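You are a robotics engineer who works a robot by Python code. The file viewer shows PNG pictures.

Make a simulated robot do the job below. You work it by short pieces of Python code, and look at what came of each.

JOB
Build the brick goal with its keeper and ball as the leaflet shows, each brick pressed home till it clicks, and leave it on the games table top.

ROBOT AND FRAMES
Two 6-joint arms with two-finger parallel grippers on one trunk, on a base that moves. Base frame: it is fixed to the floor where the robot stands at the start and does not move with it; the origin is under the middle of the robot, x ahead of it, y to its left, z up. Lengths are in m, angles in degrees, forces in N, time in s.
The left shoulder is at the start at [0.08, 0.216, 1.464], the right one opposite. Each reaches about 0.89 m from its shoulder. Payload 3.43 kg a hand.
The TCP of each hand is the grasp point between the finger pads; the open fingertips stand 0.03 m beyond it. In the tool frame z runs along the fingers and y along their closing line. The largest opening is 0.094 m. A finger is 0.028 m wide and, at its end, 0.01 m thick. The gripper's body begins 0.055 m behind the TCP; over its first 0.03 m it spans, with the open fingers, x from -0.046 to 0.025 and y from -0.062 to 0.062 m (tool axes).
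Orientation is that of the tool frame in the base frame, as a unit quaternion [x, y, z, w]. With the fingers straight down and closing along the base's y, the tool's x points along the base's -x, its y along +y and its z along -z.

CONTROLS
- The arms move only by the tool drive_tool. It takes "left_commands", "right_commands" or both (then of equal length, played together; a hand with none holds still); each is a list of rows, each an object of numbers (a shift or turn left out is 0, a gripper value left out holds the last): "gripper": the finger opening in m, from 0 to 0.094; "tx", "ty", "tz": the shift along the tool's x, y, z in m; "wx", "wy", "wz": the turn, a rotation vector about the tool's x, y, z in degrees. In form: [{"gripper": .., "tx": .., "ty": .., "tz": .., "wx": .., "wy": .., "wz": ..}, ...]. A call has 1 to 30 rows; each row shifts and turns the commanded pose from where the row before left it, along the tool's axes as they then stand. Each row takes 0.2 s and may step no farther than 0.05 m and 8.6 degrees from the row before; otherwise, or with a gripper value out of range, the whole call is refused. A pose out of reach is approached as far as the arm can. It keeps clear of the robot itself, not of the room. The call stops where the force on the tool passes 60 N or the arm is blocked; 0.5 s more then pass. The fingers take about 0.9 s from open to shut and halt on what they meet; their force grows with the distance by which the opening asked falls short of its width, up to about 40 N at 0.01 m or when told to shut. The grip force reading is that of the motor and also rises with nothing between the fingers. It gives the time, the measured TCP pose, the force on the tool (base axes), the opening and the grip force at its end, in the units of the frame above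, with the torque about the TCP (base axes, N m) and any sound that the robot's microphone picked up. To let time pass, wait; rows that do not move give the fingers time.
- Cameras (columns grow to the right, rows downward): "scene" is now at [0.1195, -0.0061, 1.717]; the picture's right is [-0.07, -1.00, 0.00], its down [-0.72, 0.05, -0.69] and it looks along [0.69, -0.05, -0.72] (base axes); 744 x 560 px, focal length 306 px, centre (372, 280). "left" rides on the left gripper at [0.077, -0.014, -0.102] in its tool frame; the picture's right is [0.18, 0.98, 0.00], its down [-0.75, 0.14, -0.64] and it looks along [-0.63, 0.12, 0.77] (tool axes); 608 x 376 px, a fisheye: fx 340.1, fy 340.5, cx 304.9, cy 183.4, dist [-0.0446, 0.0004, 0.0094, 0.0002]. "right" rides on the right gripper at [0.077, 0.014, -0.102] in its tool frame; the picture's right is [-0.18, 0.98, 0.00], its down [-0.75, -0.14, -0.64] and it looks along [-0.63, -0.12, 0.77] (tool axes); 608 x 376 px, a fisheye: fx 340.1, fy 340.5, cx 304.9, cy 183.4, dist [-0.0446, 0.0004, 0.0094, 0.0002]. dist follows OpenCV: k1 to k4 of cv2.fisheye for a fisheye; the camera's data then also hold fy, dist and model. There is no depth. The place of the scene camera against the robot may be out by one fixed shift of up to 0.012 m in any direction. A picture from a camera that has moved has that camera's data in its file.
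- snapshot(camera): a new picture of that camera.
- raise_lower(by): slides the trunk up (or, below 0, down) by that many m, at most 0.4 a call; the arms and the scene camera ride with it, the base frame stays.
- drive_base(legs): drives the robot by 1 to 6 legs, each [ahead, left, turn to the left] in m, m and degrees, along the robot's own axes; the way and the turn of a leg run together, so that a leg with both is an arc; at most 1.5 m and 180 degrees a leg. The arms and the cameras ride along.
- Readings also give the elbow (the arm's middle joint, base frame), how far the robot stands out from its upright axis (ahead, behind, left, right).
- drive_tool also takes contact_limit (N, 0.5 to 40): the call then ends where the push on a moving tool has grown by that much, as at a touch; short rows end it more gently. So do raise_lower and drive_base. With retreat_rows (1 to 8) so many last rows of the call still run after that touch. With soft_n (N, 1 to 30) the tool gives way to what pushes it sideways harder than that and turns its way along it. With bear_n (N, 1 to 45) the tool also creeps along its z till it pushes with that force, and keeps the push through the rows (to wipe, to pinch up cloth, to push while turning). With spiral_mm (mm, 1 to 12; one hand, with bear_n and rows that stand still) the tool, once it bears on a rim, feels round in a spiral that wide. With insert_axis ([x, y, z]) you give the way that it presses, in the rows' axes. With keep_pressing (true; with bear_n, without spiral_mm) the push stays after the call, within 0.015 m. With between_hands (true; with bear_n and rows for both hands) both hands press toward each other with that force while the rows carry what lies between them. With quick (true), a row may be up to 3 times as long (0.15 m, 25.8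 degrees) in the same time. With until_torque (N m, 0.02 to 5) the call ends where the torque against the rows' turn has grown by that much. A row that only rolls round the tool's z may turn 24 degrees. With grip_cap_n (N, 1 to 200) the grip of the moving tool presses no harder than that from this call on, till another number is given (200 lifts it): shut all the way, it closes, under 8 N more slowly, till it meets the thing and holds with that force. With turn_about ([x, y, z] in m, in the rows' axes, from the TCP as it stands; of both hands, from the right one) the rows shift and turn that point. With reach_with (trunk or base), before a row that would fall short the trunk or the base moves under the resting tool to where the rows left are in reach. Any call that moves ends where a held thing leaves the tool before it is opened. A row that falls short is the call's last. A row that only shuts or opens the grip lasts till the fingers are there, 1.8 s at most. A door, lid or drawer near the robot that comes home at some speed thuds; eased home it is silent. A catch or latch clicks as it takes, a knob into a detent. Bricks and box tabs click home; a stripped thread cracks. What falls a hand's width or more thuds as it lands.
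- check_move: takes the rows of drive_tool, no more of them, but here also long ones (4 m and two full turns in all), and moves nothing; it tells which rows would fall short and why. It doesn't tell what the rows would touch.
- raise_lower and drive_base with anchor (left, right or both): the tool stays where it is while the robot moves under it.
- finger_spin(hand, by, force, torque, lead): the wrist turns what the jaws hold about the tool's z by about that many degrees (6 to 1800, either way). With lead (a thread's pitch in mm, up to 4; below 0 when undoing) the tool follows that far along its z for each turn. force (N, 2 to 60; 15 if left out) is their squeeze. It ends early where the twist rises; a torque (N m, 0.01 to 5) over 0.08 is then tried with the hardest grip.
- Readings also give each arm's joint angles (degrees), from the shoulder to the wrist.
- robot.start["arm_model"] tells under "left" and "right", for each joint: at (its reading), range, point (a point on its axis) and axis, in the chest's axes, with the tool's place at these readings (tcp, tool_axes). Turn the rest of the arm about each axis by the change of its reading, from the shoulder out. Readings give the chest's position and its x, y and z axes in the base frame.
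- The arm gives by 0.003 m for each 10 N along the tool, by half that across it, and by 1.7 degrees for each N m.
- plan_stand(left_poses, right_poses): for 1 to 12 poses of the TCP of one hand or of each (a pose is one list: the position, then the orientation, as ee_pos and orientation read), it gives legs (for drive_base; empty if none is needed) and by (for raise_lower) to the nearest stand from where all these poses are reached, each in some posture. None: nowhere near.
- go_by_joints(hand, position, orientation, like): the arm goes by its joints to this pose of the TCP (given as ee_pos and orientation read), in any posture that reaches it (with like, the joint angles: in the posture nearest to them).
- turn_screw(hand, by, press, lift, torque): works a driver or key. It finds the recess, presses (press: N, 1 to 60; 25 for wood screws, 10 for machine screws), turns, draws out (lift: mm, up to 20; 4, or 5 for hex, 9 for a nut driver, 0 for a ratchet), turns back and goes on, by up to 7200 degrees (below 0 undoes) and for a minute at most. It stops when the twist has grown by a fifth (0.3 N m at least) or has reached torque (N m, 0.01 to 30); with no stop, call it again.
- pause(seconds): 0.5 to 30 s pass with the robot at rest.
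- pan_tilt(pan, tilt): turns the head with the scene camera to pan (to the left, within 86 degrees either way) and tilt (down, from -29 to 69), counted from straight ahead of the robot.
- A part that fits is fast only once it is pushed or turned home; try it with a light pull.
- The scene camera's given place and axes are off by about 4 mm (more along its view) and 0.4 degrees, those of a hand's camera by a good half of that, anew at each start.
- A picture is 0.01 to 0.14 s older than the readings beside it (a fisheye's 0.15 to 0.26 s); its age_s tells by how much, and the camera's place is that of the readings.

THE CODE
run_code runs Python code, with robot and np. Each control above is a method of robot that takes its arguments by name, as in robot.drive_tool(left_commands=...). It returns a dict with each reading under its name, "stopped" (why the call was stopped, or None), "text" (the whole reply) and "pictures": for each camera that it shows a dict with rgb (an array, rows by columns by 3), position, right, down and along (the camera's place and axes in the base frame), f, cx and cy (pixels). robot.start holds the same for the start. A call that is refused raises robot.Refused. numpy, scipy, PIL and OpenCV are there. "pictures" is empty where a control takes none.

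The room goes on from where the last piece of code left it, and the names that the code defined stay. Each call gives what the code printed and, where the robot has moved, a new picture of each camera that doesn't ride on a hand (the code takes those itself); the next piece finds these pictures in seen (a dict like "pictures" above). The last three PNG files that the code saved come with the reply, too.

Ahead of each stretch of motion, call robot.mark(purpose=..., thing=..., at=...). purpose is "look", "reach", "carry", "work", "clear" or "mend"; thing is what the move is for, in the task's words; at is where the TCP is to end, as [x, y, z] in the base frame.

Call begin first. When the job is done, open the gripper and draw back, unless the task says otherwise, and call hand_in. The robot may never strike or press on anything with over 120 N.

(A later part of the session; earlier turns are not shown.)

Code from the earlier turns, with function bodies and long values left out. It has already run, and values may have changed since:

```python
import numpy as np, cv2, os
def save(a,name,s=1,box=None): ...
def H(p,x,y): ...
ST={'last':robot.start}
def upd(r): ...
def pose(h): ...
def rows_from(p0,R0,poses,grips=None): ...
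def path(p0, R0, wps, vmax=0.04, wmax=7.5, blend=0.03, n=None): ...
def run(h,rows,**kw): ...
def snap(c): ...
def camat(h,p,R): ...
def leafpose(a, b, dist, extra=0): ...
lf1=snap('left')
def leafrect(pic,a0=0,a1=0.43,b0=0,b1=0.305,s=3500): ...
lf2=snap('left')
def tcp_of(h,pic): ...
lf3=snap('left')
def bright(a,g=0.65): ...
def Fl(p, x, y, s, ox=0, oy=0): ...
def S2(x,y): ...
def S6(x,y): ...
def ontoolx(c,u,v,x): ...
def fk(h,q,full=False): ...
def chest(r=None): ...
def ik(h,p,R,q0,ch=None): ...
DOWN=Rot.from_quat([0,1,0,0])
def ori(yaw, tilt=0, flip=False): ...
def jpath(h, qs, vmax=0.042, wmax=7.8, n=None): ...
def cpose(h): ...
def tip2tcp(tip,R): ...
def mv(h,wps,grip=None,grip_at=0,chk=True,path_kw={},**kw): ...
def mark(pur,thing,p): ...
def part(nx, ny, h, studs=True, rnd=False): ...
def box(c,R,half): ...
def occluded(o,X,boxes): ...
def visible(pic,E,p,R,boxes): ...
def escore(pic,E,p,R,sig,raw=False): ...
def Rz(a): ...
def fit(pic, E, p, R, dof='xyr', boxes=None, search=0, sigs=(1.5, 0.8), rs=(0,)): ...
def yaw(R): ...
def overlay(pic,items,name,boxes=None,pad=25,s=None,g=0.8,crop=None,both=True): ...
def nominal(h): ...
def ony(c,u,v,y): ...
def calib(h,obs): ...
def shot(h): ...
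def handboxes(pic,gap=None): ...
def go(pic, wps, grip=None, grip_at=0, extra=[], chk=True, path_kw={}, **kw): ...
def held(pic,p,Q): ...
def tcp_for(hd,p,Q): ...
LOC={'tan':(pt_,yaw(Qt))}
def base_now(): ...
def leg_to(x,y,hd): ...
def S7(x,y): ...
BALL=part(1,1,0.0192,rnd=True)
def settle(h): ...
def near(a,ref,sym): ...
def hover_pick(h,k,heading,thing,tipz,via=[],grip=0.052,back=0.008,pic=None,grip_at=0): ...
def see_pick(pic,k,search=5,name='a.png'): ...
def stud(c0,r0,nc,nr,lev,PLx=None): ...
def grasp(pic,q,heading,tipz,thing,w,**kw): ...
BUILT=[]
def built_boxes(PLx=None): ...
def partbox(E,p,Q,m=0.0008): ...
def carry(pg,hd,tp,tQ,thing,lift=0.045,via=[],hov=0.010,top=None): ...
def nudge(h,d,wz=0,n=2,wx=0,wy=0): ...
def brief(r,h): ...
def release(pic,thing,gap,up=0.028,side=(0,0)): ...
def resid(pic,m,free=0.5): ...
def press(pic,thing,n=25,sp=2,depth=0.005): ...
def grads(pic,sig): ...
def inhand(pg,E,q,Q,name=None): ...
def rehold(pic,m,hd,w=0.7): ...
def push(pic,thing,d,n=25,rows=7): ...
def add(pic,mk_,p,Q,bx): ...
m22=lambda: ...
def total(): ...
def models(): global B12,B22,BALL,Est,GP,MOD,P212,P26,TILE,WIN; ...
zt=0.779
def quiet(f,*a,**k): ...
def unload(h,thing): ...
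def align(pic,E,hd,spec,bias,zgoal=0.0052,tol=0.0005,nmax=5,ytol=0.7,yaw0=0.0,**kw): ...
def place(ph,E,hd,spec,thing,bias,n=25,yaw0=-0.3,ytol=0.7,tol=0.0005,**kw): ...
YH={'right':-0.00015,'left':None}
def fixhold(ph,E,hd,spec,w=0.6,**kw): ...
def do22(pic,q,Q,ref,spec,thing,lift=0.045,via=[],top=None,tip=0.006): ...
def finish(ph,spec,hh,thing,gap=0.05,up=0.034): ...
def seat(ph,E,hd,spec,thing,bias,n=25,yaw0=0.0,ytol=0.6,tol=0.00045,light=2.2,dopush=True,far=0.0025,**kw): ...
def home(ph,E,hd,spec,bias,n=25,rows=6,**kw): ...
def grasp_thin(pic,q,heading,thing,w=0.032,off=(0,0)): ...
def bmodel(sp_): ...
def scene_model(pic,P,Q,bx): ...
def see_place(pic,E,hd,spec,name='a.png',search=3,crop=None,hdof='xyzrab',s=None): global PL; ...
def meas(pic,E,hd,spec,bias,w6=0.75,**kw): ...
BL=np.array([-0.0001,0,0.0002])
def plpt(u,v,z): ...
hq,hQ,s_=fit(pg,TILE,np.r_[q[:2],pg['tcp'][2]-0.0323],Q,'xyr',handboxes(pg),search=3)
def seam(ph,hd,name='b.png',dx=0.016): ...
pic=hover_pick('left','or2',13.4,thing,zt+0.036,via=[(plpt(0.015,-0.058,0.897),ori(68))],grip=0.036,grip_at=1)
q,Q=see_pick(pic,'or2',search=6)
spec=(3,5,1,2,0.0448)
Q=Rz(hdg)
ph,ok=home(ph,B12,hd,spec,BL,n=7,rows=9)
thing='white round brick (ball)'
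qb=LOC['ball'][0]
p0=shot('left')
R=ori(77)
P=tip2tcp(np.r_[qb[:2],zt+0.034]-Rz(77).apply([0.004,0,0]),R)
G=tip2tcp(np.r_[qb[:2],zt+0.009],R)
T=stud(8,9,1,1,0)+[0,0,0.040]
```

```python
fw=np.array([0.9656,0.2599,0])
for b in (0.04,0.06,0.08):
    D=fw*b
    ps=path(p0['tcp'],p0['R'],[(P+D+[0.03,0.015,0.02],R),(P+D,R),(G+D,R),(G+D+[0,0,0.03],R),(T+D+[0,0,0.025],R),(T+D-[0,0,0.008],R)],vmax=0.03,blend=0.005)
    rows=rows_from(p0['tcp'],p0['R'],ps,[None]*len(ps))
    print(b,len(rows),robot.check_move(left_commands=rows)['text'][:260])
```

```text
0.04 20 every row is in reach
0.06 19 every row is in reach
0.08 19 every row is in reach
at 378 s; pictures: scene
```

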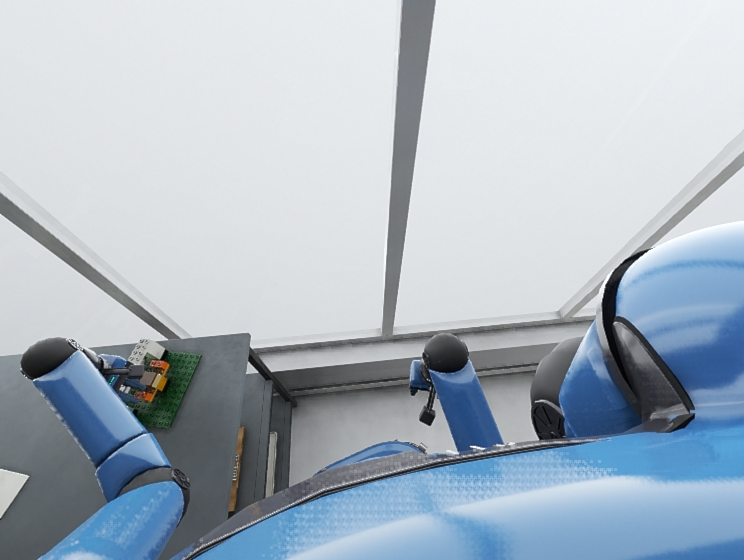

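```python
R=ori(77); P=tip2tcp(np.r_[qb[:2],zt+0.037]-Rz(77).apply([0.006,0,0]),R); mark('reach',thing,P)
r=upd(robot.drive_base(legs=[[-0.06,0,0]])); brief(r,'left'); print(r['stopped'], base_now())
go(shot('left'),[(P+[0.03,0.018,0.022],R),(P,R)],grip=0.038,grip_at=0,extra=[{}])
pic=settle('left')
q,Q,s_=fit(pic,BALL,np.r_[qb[:2],zt],Rz(77),'xy',handboxes(pic),search=12); print(q,s_)
print(fit(pic,BALL,q,Q,'xyz',handboxes(pic)))
overlay(pic,[(BALL,q,Q)],'a.png',handboxes(pic))
save(bright(pic['rgb'],0.8)[::-1,::-1].copy(),'b.png',2)
```

```text
t 380.0 left pos [ 0.8429 -0.2195  0.8969] eul [ 0.1  0.1 77.2] F [-1.3, -0.7, 0.1] T [0.04, -0.02, 0.03] gap 0.0204 q [26.4, 17.2, 0.0, 87.3, -0.1, -104.8, 35.6] 
None [ 0.4778 -0.7542 15.1   ]
t 381.5 left pos [ 0.7022 -0.3075  0.8429] eul [ 0.1  0.1 77.1] F [0.1, -0.7, -0.6] T [0.05, -0.02, -0.02] gap 0.0385 q [32.1, -9.8, 0.0, 110.1, 0.0, -100.4, 30.0] 
[ 0.7009 -0.307   0.779 ] 2.3642315816658086
(array([ 0.7008, -0.3051,  0.7754]), Rotation.from_matrix(array([[ 0.225 , -0.9744,  0.    ],
                            [ 0.9744,  0.225 ,  0.    ],
                            [ 0.    ,  0.    ,  1.    ]])), np.float64(2.394824439817518))
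at 382 s; pictures: scene, a.png, b.png
```

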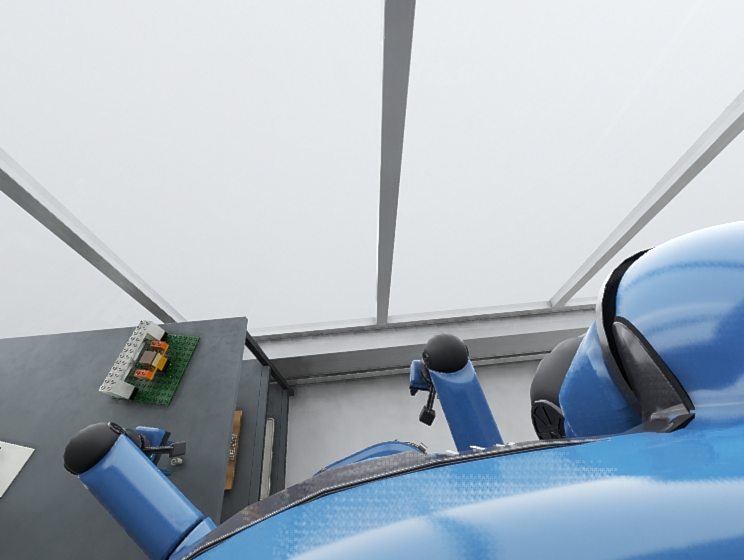

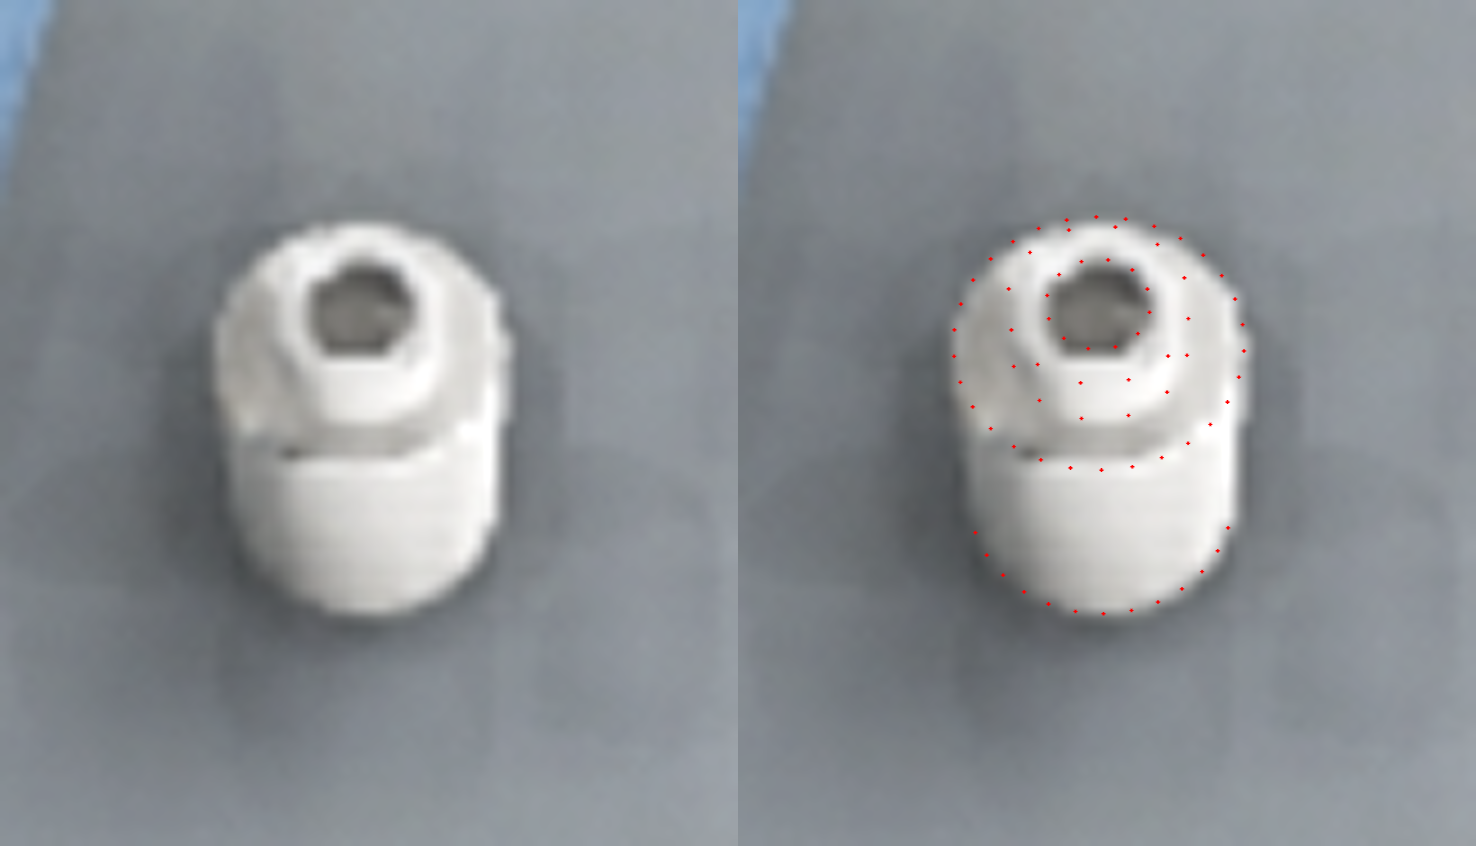

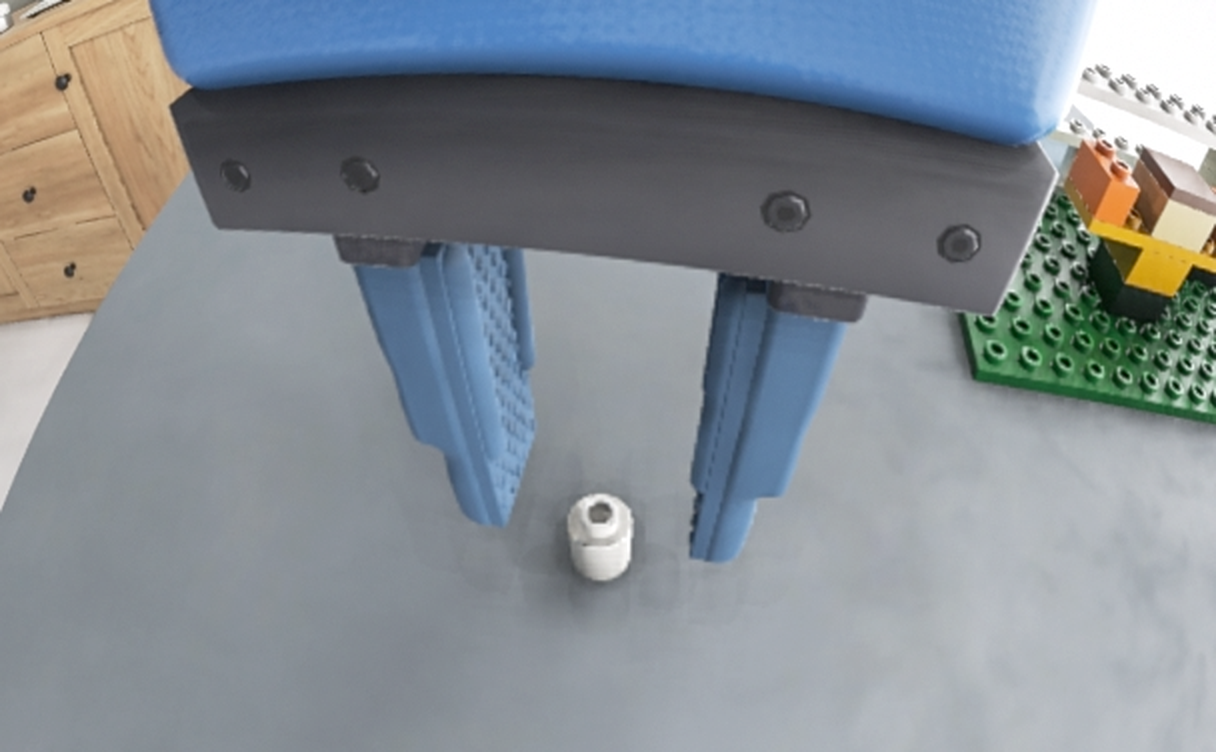

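```python
spec=(8,9,1,1,0.0)
PL=[np.array([0.947,-0.1935,0.785]),Rz(-13.0)]
pg=grasp(pic,q,77,zt+0.009,thing,0.016)
hq,hQ,s_=fit(pg,BALL,np.r_[q[:2],0.7785],Rz(77),'xy',handboxes(pg),search=4); hd=held(pg,hq,hQ); print(hd[0]*1e3,s_)
h2,_,s2=fit(pg,BALL,hq,hQ,'xyz',handboxes(pg)); print(held(pg,h2,hQ)[0]*1e3,s2)
overlay(pg,[(BALL,hq,hQ)],'c.png',handboxes(pg))
hd=(hd[0],DOWN.inv()); hd[0][1]=YH['left']
R=ori(77); P=stud(*spec)-R.apply(hd[0]); mark('carry',thing,P); p0=pg['tcp']
go(pg,[(p0+[0.008,0,0.026],R),(P+[-0.012,-0.003,0.023],R),(P+[0,0,0.0105],R)],path_kw=dict(blend=0.015),extra=[{},{}])
ph=settle('left')
m=see_place(ph,BALL,hd,spec,search=5,hdof='xy')
save(bright(ph['rgb'],0.8)[::-1,::-1].copy(),'b.png',2)
```

```text
t 383.1 left pos [ 0.6999 -0.3067  0.8199] eul [ 0.1  0.1 76.8] F [-0.7, -0.3, 0.4] T [-0.03, 0.01, 0.06] gap 0.0142 q [32.2, -10.0, 0.0, 106.0, -0.1, -96.2, 29.6] 
  mean F [-0.02, 0.16, -0.04]
[-1.8851  0.0037 41.2644] 1.3261207329269824
[-1.4048 -0.1116 40.471 ] 1.3278021635333663
t 386.3 left pos [ 0.9686 -0.2782  0.8363] eul [ 0.1  0.1 76.8] F [0.2, 0.0, -0.1] T [0.02, 0.04, 0.0] gap 0.0142 q [12.6, 29.8, 0.0, 57.1, 0.0, -87.1, 49.1] 
  mean F [0.09, 0.21, -0.27]
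plate [ 0.9471 -0.1947  0.7836] -12.81 1.524 n 1103 | 6dof [  0.0416  -0.2839 -12.9888] 1.485 dt [-0.1781 -0.221   0.3694]
held (tool,mm) [-1.8851  0.27   41.2644] -> free [-1.7824  0.2849 41.2644] rot vs tool [0. 0. 0.] 1.486
target-held (tool,mm) [-2.4931 -0.3224 11.7227] free [-2.5958 -0.3372 11.7227] rel rot [  0.0309  -0.4618 -89.7395]
at 386 s; pictures: scene, c.png, a.png, b.png
```

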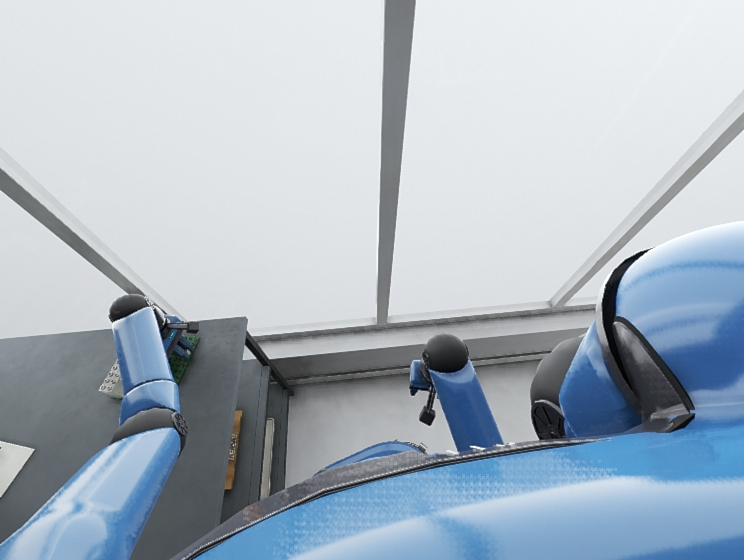

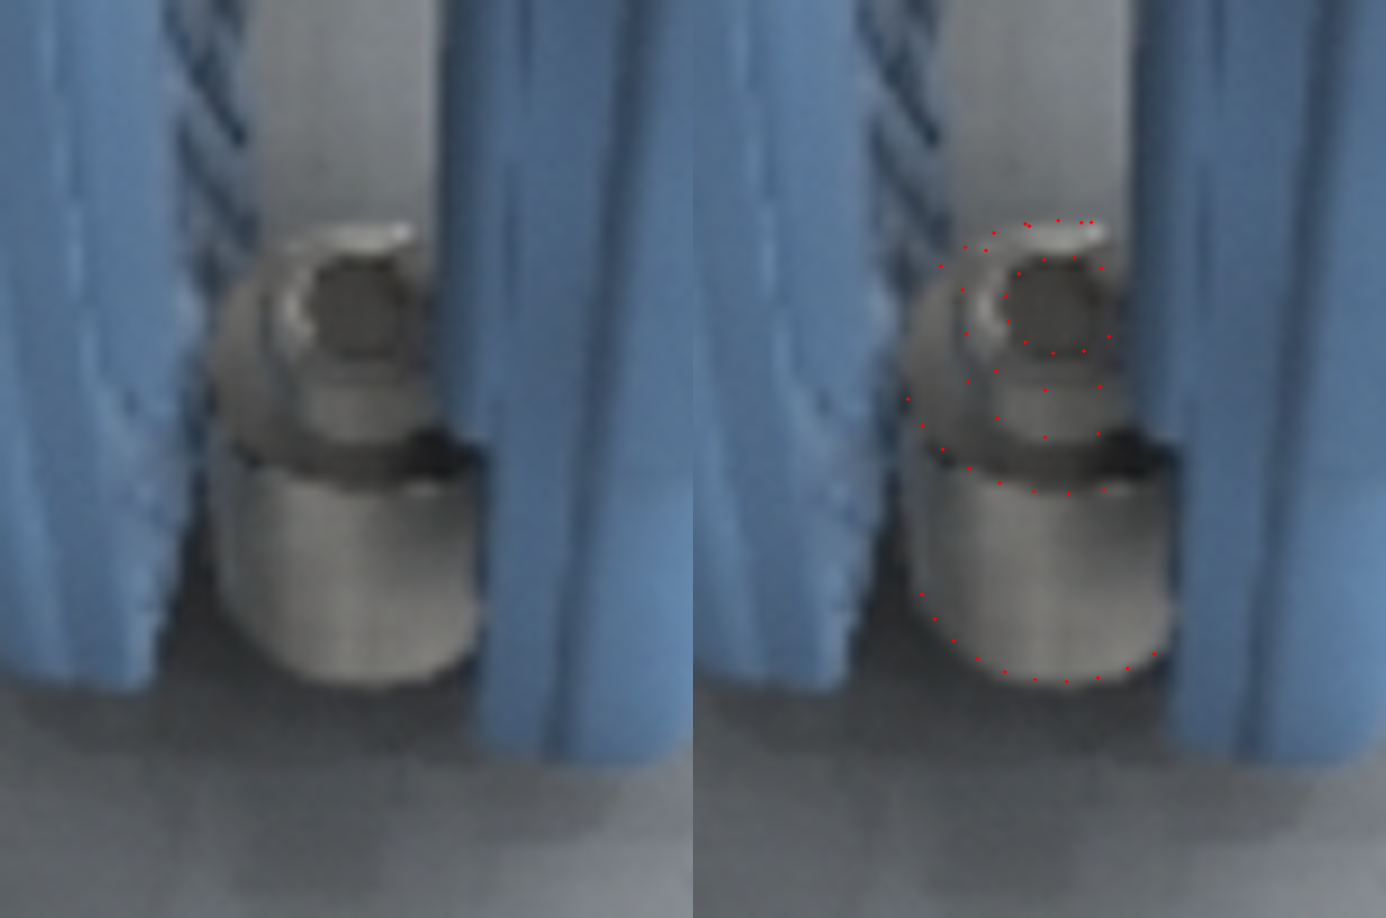

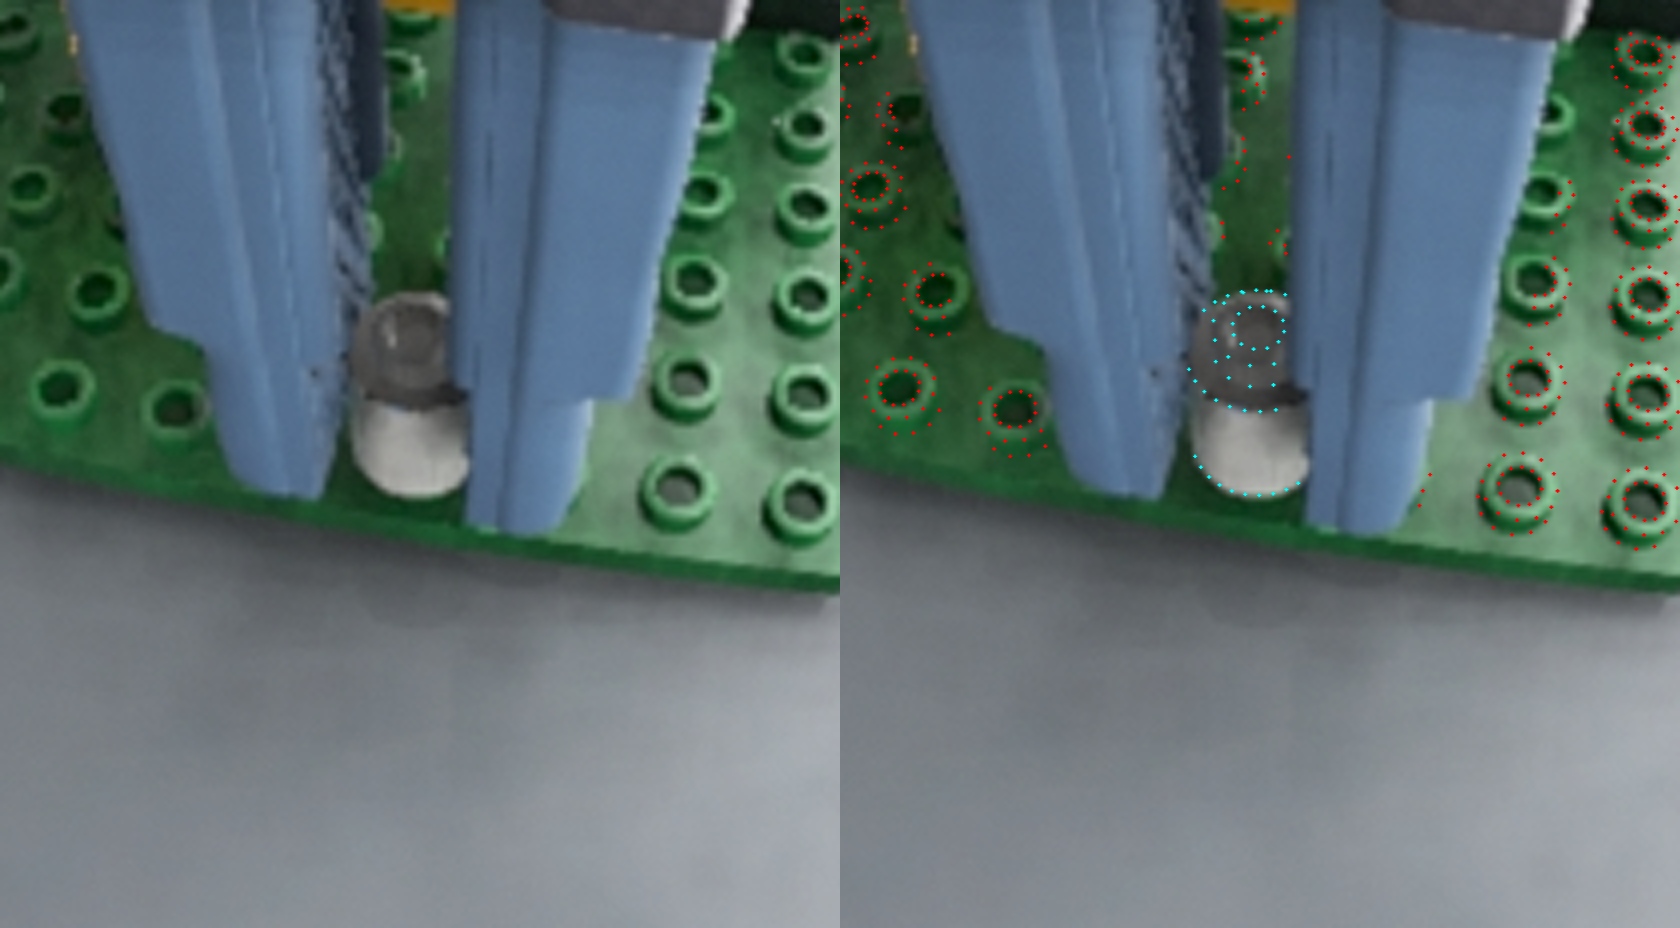

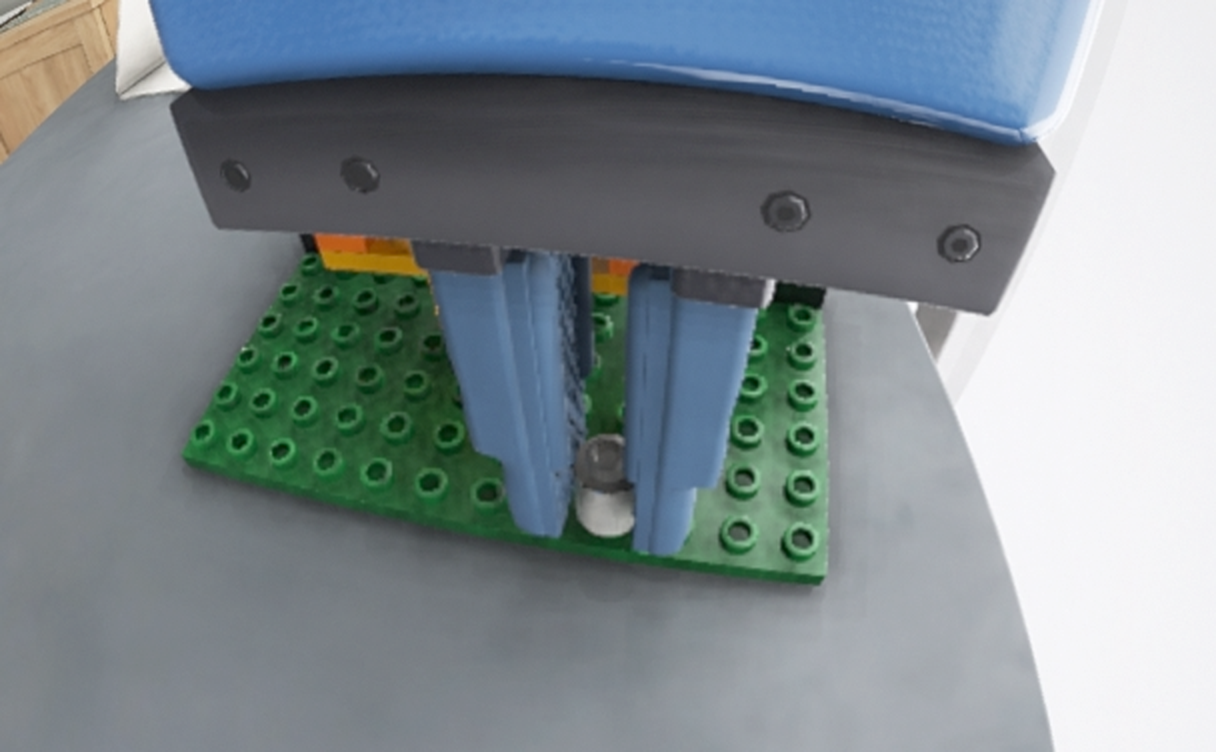

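```python
import os,glob
print(sorted(glob.glob('*')))
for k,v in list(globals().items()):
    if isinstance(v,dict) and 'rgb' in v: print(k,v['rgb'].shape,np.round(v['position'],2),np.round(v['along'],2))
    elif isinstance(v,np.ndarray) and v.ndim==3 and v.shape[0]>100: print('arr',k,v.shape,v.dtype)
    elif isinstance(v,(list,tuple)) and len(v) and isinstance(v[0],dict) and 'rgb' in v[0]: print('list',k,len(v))
```

```text
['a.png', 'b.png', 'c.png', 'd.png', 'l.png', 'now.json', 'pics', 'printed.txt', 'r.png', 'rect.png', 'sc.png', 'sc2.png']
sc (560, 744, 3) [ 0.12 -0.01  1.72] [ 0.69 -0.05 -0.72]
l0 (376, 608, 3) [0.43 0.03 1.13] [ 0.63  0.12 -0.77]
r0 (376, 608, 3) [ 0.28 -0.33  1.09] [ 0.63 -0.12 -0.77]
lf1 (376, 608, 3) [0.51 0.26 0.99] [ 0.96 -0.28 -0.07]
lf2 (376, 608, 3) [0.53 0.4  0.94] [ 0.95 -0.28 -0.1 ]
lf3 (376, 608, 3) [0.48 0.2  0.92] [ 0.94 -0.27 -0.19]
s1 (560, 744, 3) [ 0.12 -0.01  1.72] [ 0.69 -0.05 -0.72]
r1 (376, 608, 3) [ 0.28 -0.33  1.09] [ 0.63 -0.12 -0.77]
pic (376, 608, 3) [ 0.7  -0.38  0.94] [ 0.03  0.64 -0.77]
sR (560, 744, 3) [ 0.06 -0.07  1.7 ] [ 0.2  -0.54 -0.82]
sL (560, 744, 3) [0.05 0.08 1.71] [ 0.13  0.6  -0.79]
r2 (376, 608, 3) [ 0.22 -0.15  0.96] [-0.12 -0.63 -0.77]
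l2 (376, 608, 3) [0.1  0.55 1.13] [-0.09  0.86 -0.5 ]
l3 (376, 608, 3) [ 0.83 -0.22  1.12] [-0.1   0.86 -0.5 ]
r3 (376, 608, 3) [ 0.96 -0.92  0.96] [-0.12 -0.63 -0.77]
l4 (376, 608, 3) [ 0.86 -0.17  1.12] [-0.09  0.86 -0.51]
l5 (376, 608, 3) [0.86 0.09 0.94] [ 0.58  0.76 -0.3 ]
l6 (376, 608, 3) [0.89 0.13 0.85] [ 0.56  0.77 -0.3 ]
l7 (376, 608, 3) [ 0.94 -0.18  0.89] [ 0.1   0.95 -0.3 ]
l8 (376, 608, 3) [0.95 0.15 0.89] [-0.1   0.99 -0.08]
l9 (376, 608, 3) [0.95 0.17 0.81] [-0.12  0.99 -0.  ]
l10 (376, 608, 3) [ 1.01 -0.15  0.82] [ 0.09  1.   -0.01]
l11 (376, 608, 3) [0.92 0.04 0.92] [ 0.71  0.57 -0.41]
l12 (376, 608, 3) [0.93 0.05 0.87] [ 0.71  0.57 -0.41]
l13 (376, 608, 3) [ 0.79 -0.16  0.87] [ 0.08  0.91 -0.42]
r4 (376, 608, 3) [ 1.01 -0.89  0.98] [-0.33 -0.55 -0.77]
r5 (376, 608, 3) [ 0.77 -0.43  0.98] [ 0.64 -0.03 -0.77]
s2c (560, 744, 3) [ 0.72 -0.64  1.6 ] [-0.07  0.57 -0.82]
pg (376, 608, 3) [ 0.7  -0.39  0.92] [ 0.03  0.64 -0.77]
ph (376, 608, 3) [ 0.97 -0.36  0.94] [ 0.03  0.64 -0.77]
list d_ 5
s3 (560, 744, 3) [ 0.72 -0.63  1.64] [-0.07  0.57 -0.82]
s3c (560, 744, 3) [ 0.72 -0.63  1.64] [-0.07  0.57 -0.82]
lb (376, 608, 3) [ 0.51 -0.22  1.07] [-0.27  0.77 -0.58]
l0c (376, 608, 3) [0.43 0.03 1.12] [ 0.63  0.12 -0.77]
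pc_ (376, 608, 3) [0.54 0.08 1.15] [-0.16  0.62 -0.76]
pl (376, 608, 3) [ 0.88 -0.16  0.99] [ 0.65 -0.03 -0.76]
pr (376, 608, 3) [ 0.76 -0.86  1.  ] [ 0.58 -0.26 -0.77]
at 386 s; pictures: none, as the robot has not moved
```

```python
save(lf1['rgb'][::-1,::-1].copy(),'a.png',2.5)
save(lf2['rgb'][::-1,::-1].copy(),'b.png',2.5)
save(lf3['rgb'][::-1,::-1].copy(),'c.png',2.5)
```

```text
at 386 s; pictures: a.png, b.png, c.png
```

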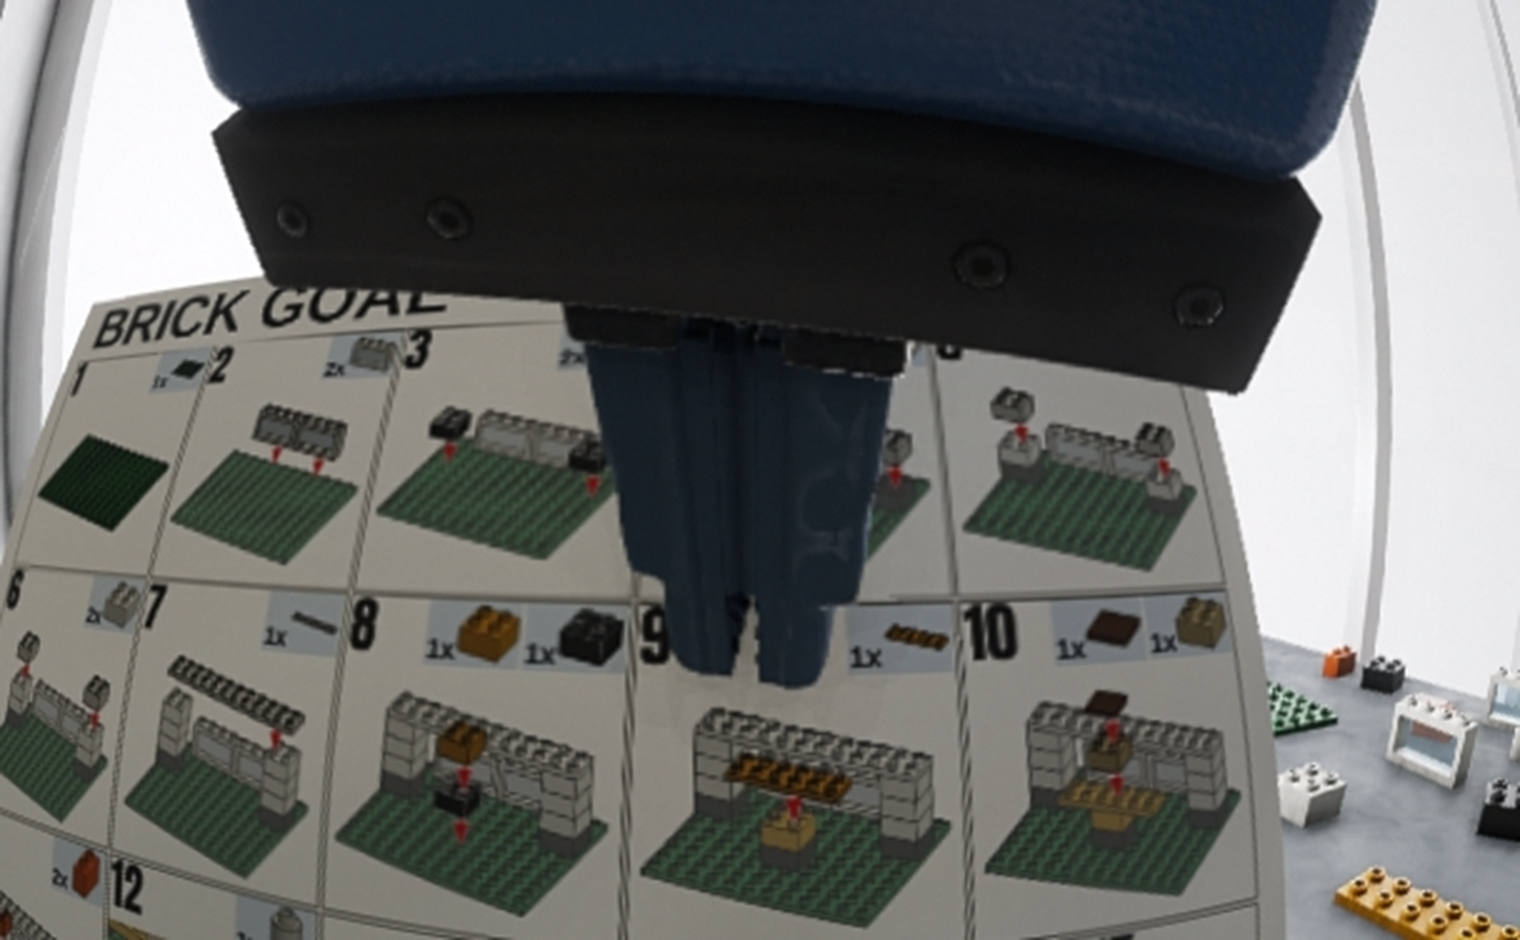

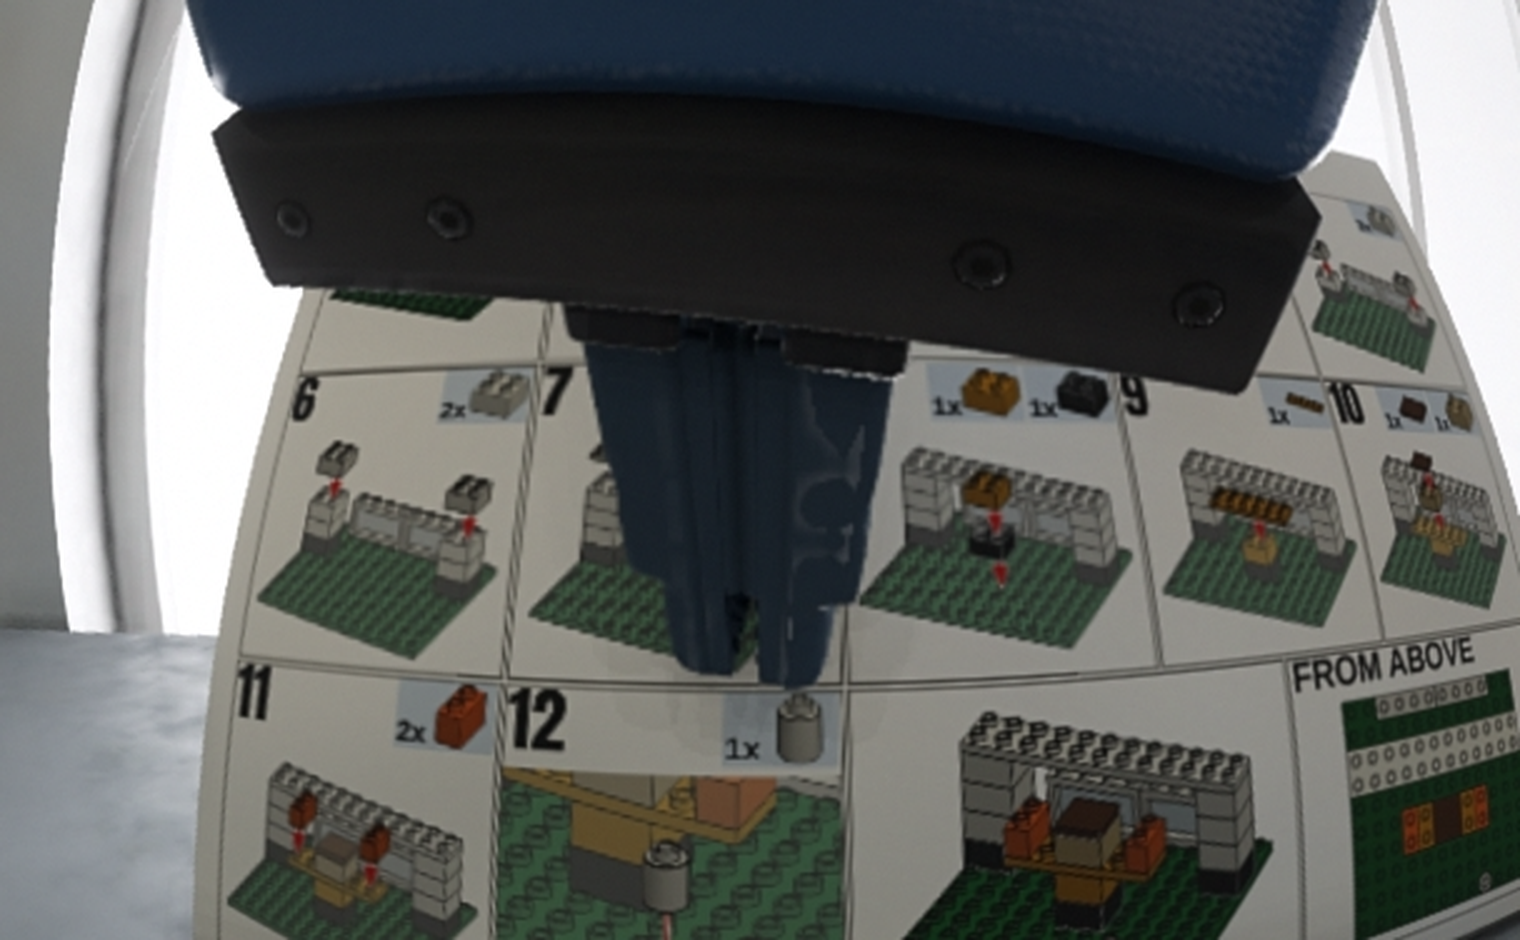

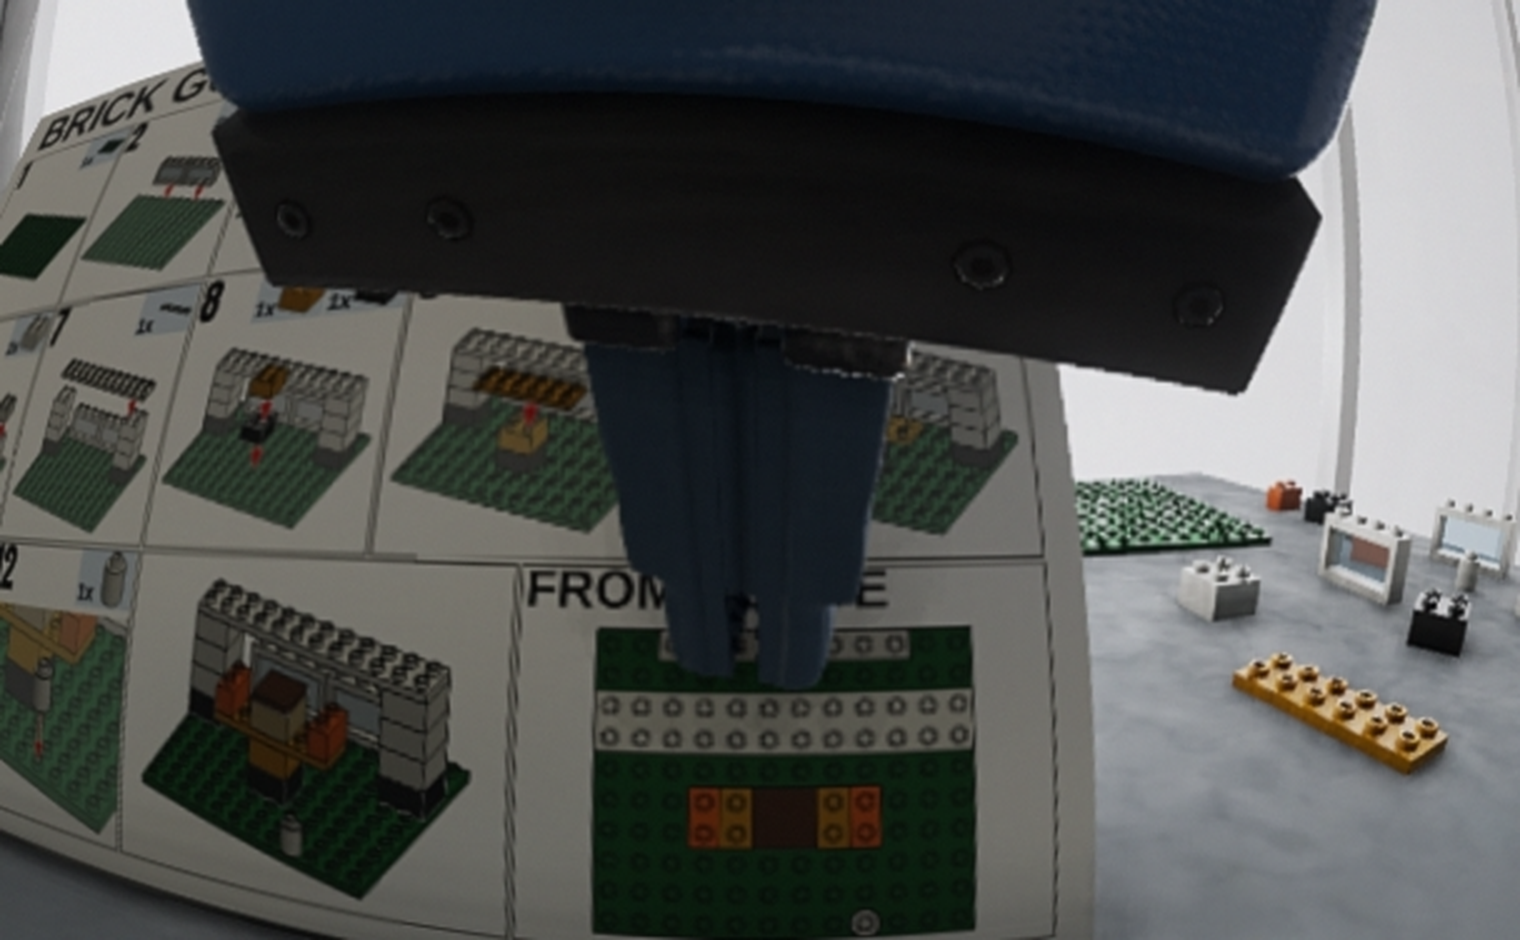

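```python
hd[0][0]=-0.0016; hd[0][2]=0.0409
_run0=run; HEARD=[]
def run(h,rows,**kw):
    r=_run0(h,rows,**kw); HEARD.append((r.get('time'),r.get('heard'),r[h+'_contact_force'])); return r
ph,ok=seat(ph,BALL,hd,spec,thing,BL,dopush=False,hdof='xy',ytol=3,light=1.8)
print(HEARD,ok)
if ok:
    ph,ok=home(ph,BALL,hd,spec,BL,n=12,rows=6,hdof='xy')
```

```text
resid mm [-2.75 -0.35 11.99] yaw 0.26 | free-held [ 0.04 -0.05 -0.  ] [0. 0. 0.] plate [ 0.9472 -0.1948  0.7838] [  0.04  -0.28 -12.98]
  resid mm [ 1.92 -0.52  5.95] yaw 0.23 | free-held [ 0.04 -0.09 -0.  ] [0. 0. 0.] plate [ 0.9482 -0.1932  0.7838] [ -0.04  -0.32 -13.02]
  resid mm [ 1.42 -0.05  5.52] yaw 0.22 | free-held [ 0.15 -0.11 -0.  ] [0. 0. 0.] plate [ 0.9466 -0.1951  0.7844] [ -0.12  -0.22 -12.9 ]
  resid mm [-0.06  0.25  5.57] yaw 0.24 | free-held [ 0.06 -0.04  0.  ] [0. 0. 0.] plate [ 0.9461 -0.1953  0.7838] [ -0.11  -0.3  -12.98]
  resid mm [-0.86 -0.41  5.25] yaw 0.24 | free-held [ 0.08 -0.15 -0.  ] [0. 0. 0.] plate [ 0.9464 -0.1959  0.7825] [ -0.1   -0.26 -12.92]
  resid mm [-0.58 -0.19  4.35] yaw 0.12 | free-held [ 0.07 -0.15  0.  ] [0. 0. 0.] plate [ 0.9464 -0.1961  0.7834] [ -0.03  -0.4  -13.04]
not pushed; seated: False
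[(387.2, None, [-1.3, -0.1, 1.8]), (388.1, None, [-0.8, 0.1, 1.2]), (388.8, None, [0.1, 0.9, 1.7]), (389.8, None, [0.4, 1.0, 0.7]), (390.5, None, [-0.4, 0.9, 0.5])] False
at 391 s; pictures: scene, a.png
```

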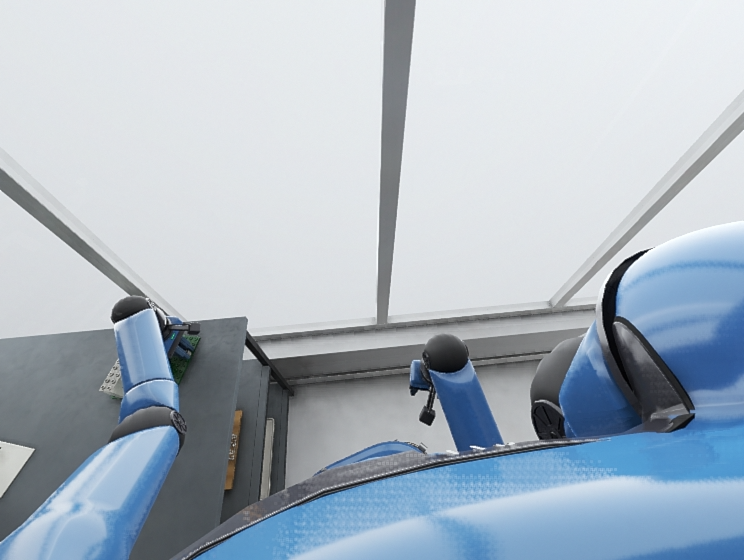

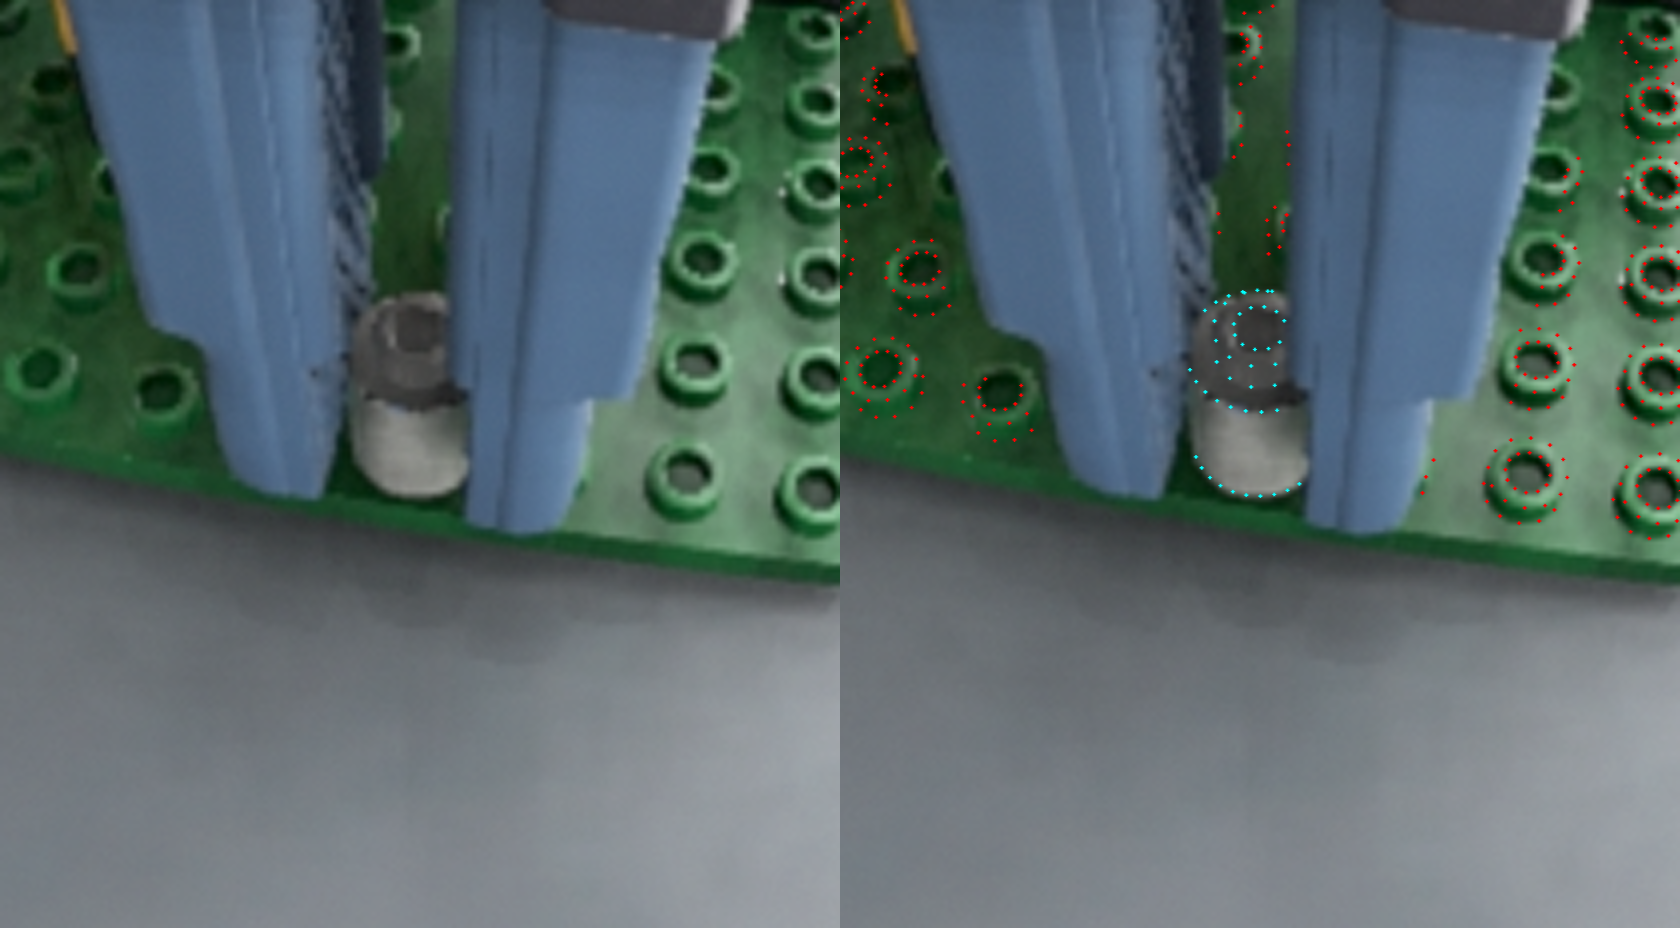

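```python
hd[0][0]=-0.00203; hd[0][2]=0.0417
ph,ok=home(ph,BALL,hd,spec,BL,n=10,rows=6,hdof='xy'); seam(ph,hd,dx=0.008)
```

```text
t 391.9 left pos [ 0.9692 -0.2769  0.827 ] eul [ 0.2  0.1 76.8] F [-2.5, 0.1, 10.6] T [-0.03, 0.13, -0.04] gap 0.0142 q [12.7, 31.0, 0.0, 52.9, 0.0, -84.2, 49.0] 
  + heard click
  mean F [-1.51, 0.09, 6.47]
  resid mm [-0.12 -0.13  0.47] yaw 0.23 | free-held [ 0.02  0.06 -0.  ] [0. 0. 0.] plate [ 0.9468 -0.1952  0.7842] [ -0.09  -0.4  -13.02]
CLICK
at 392 s; pictures: scene, a.png, b.png
```

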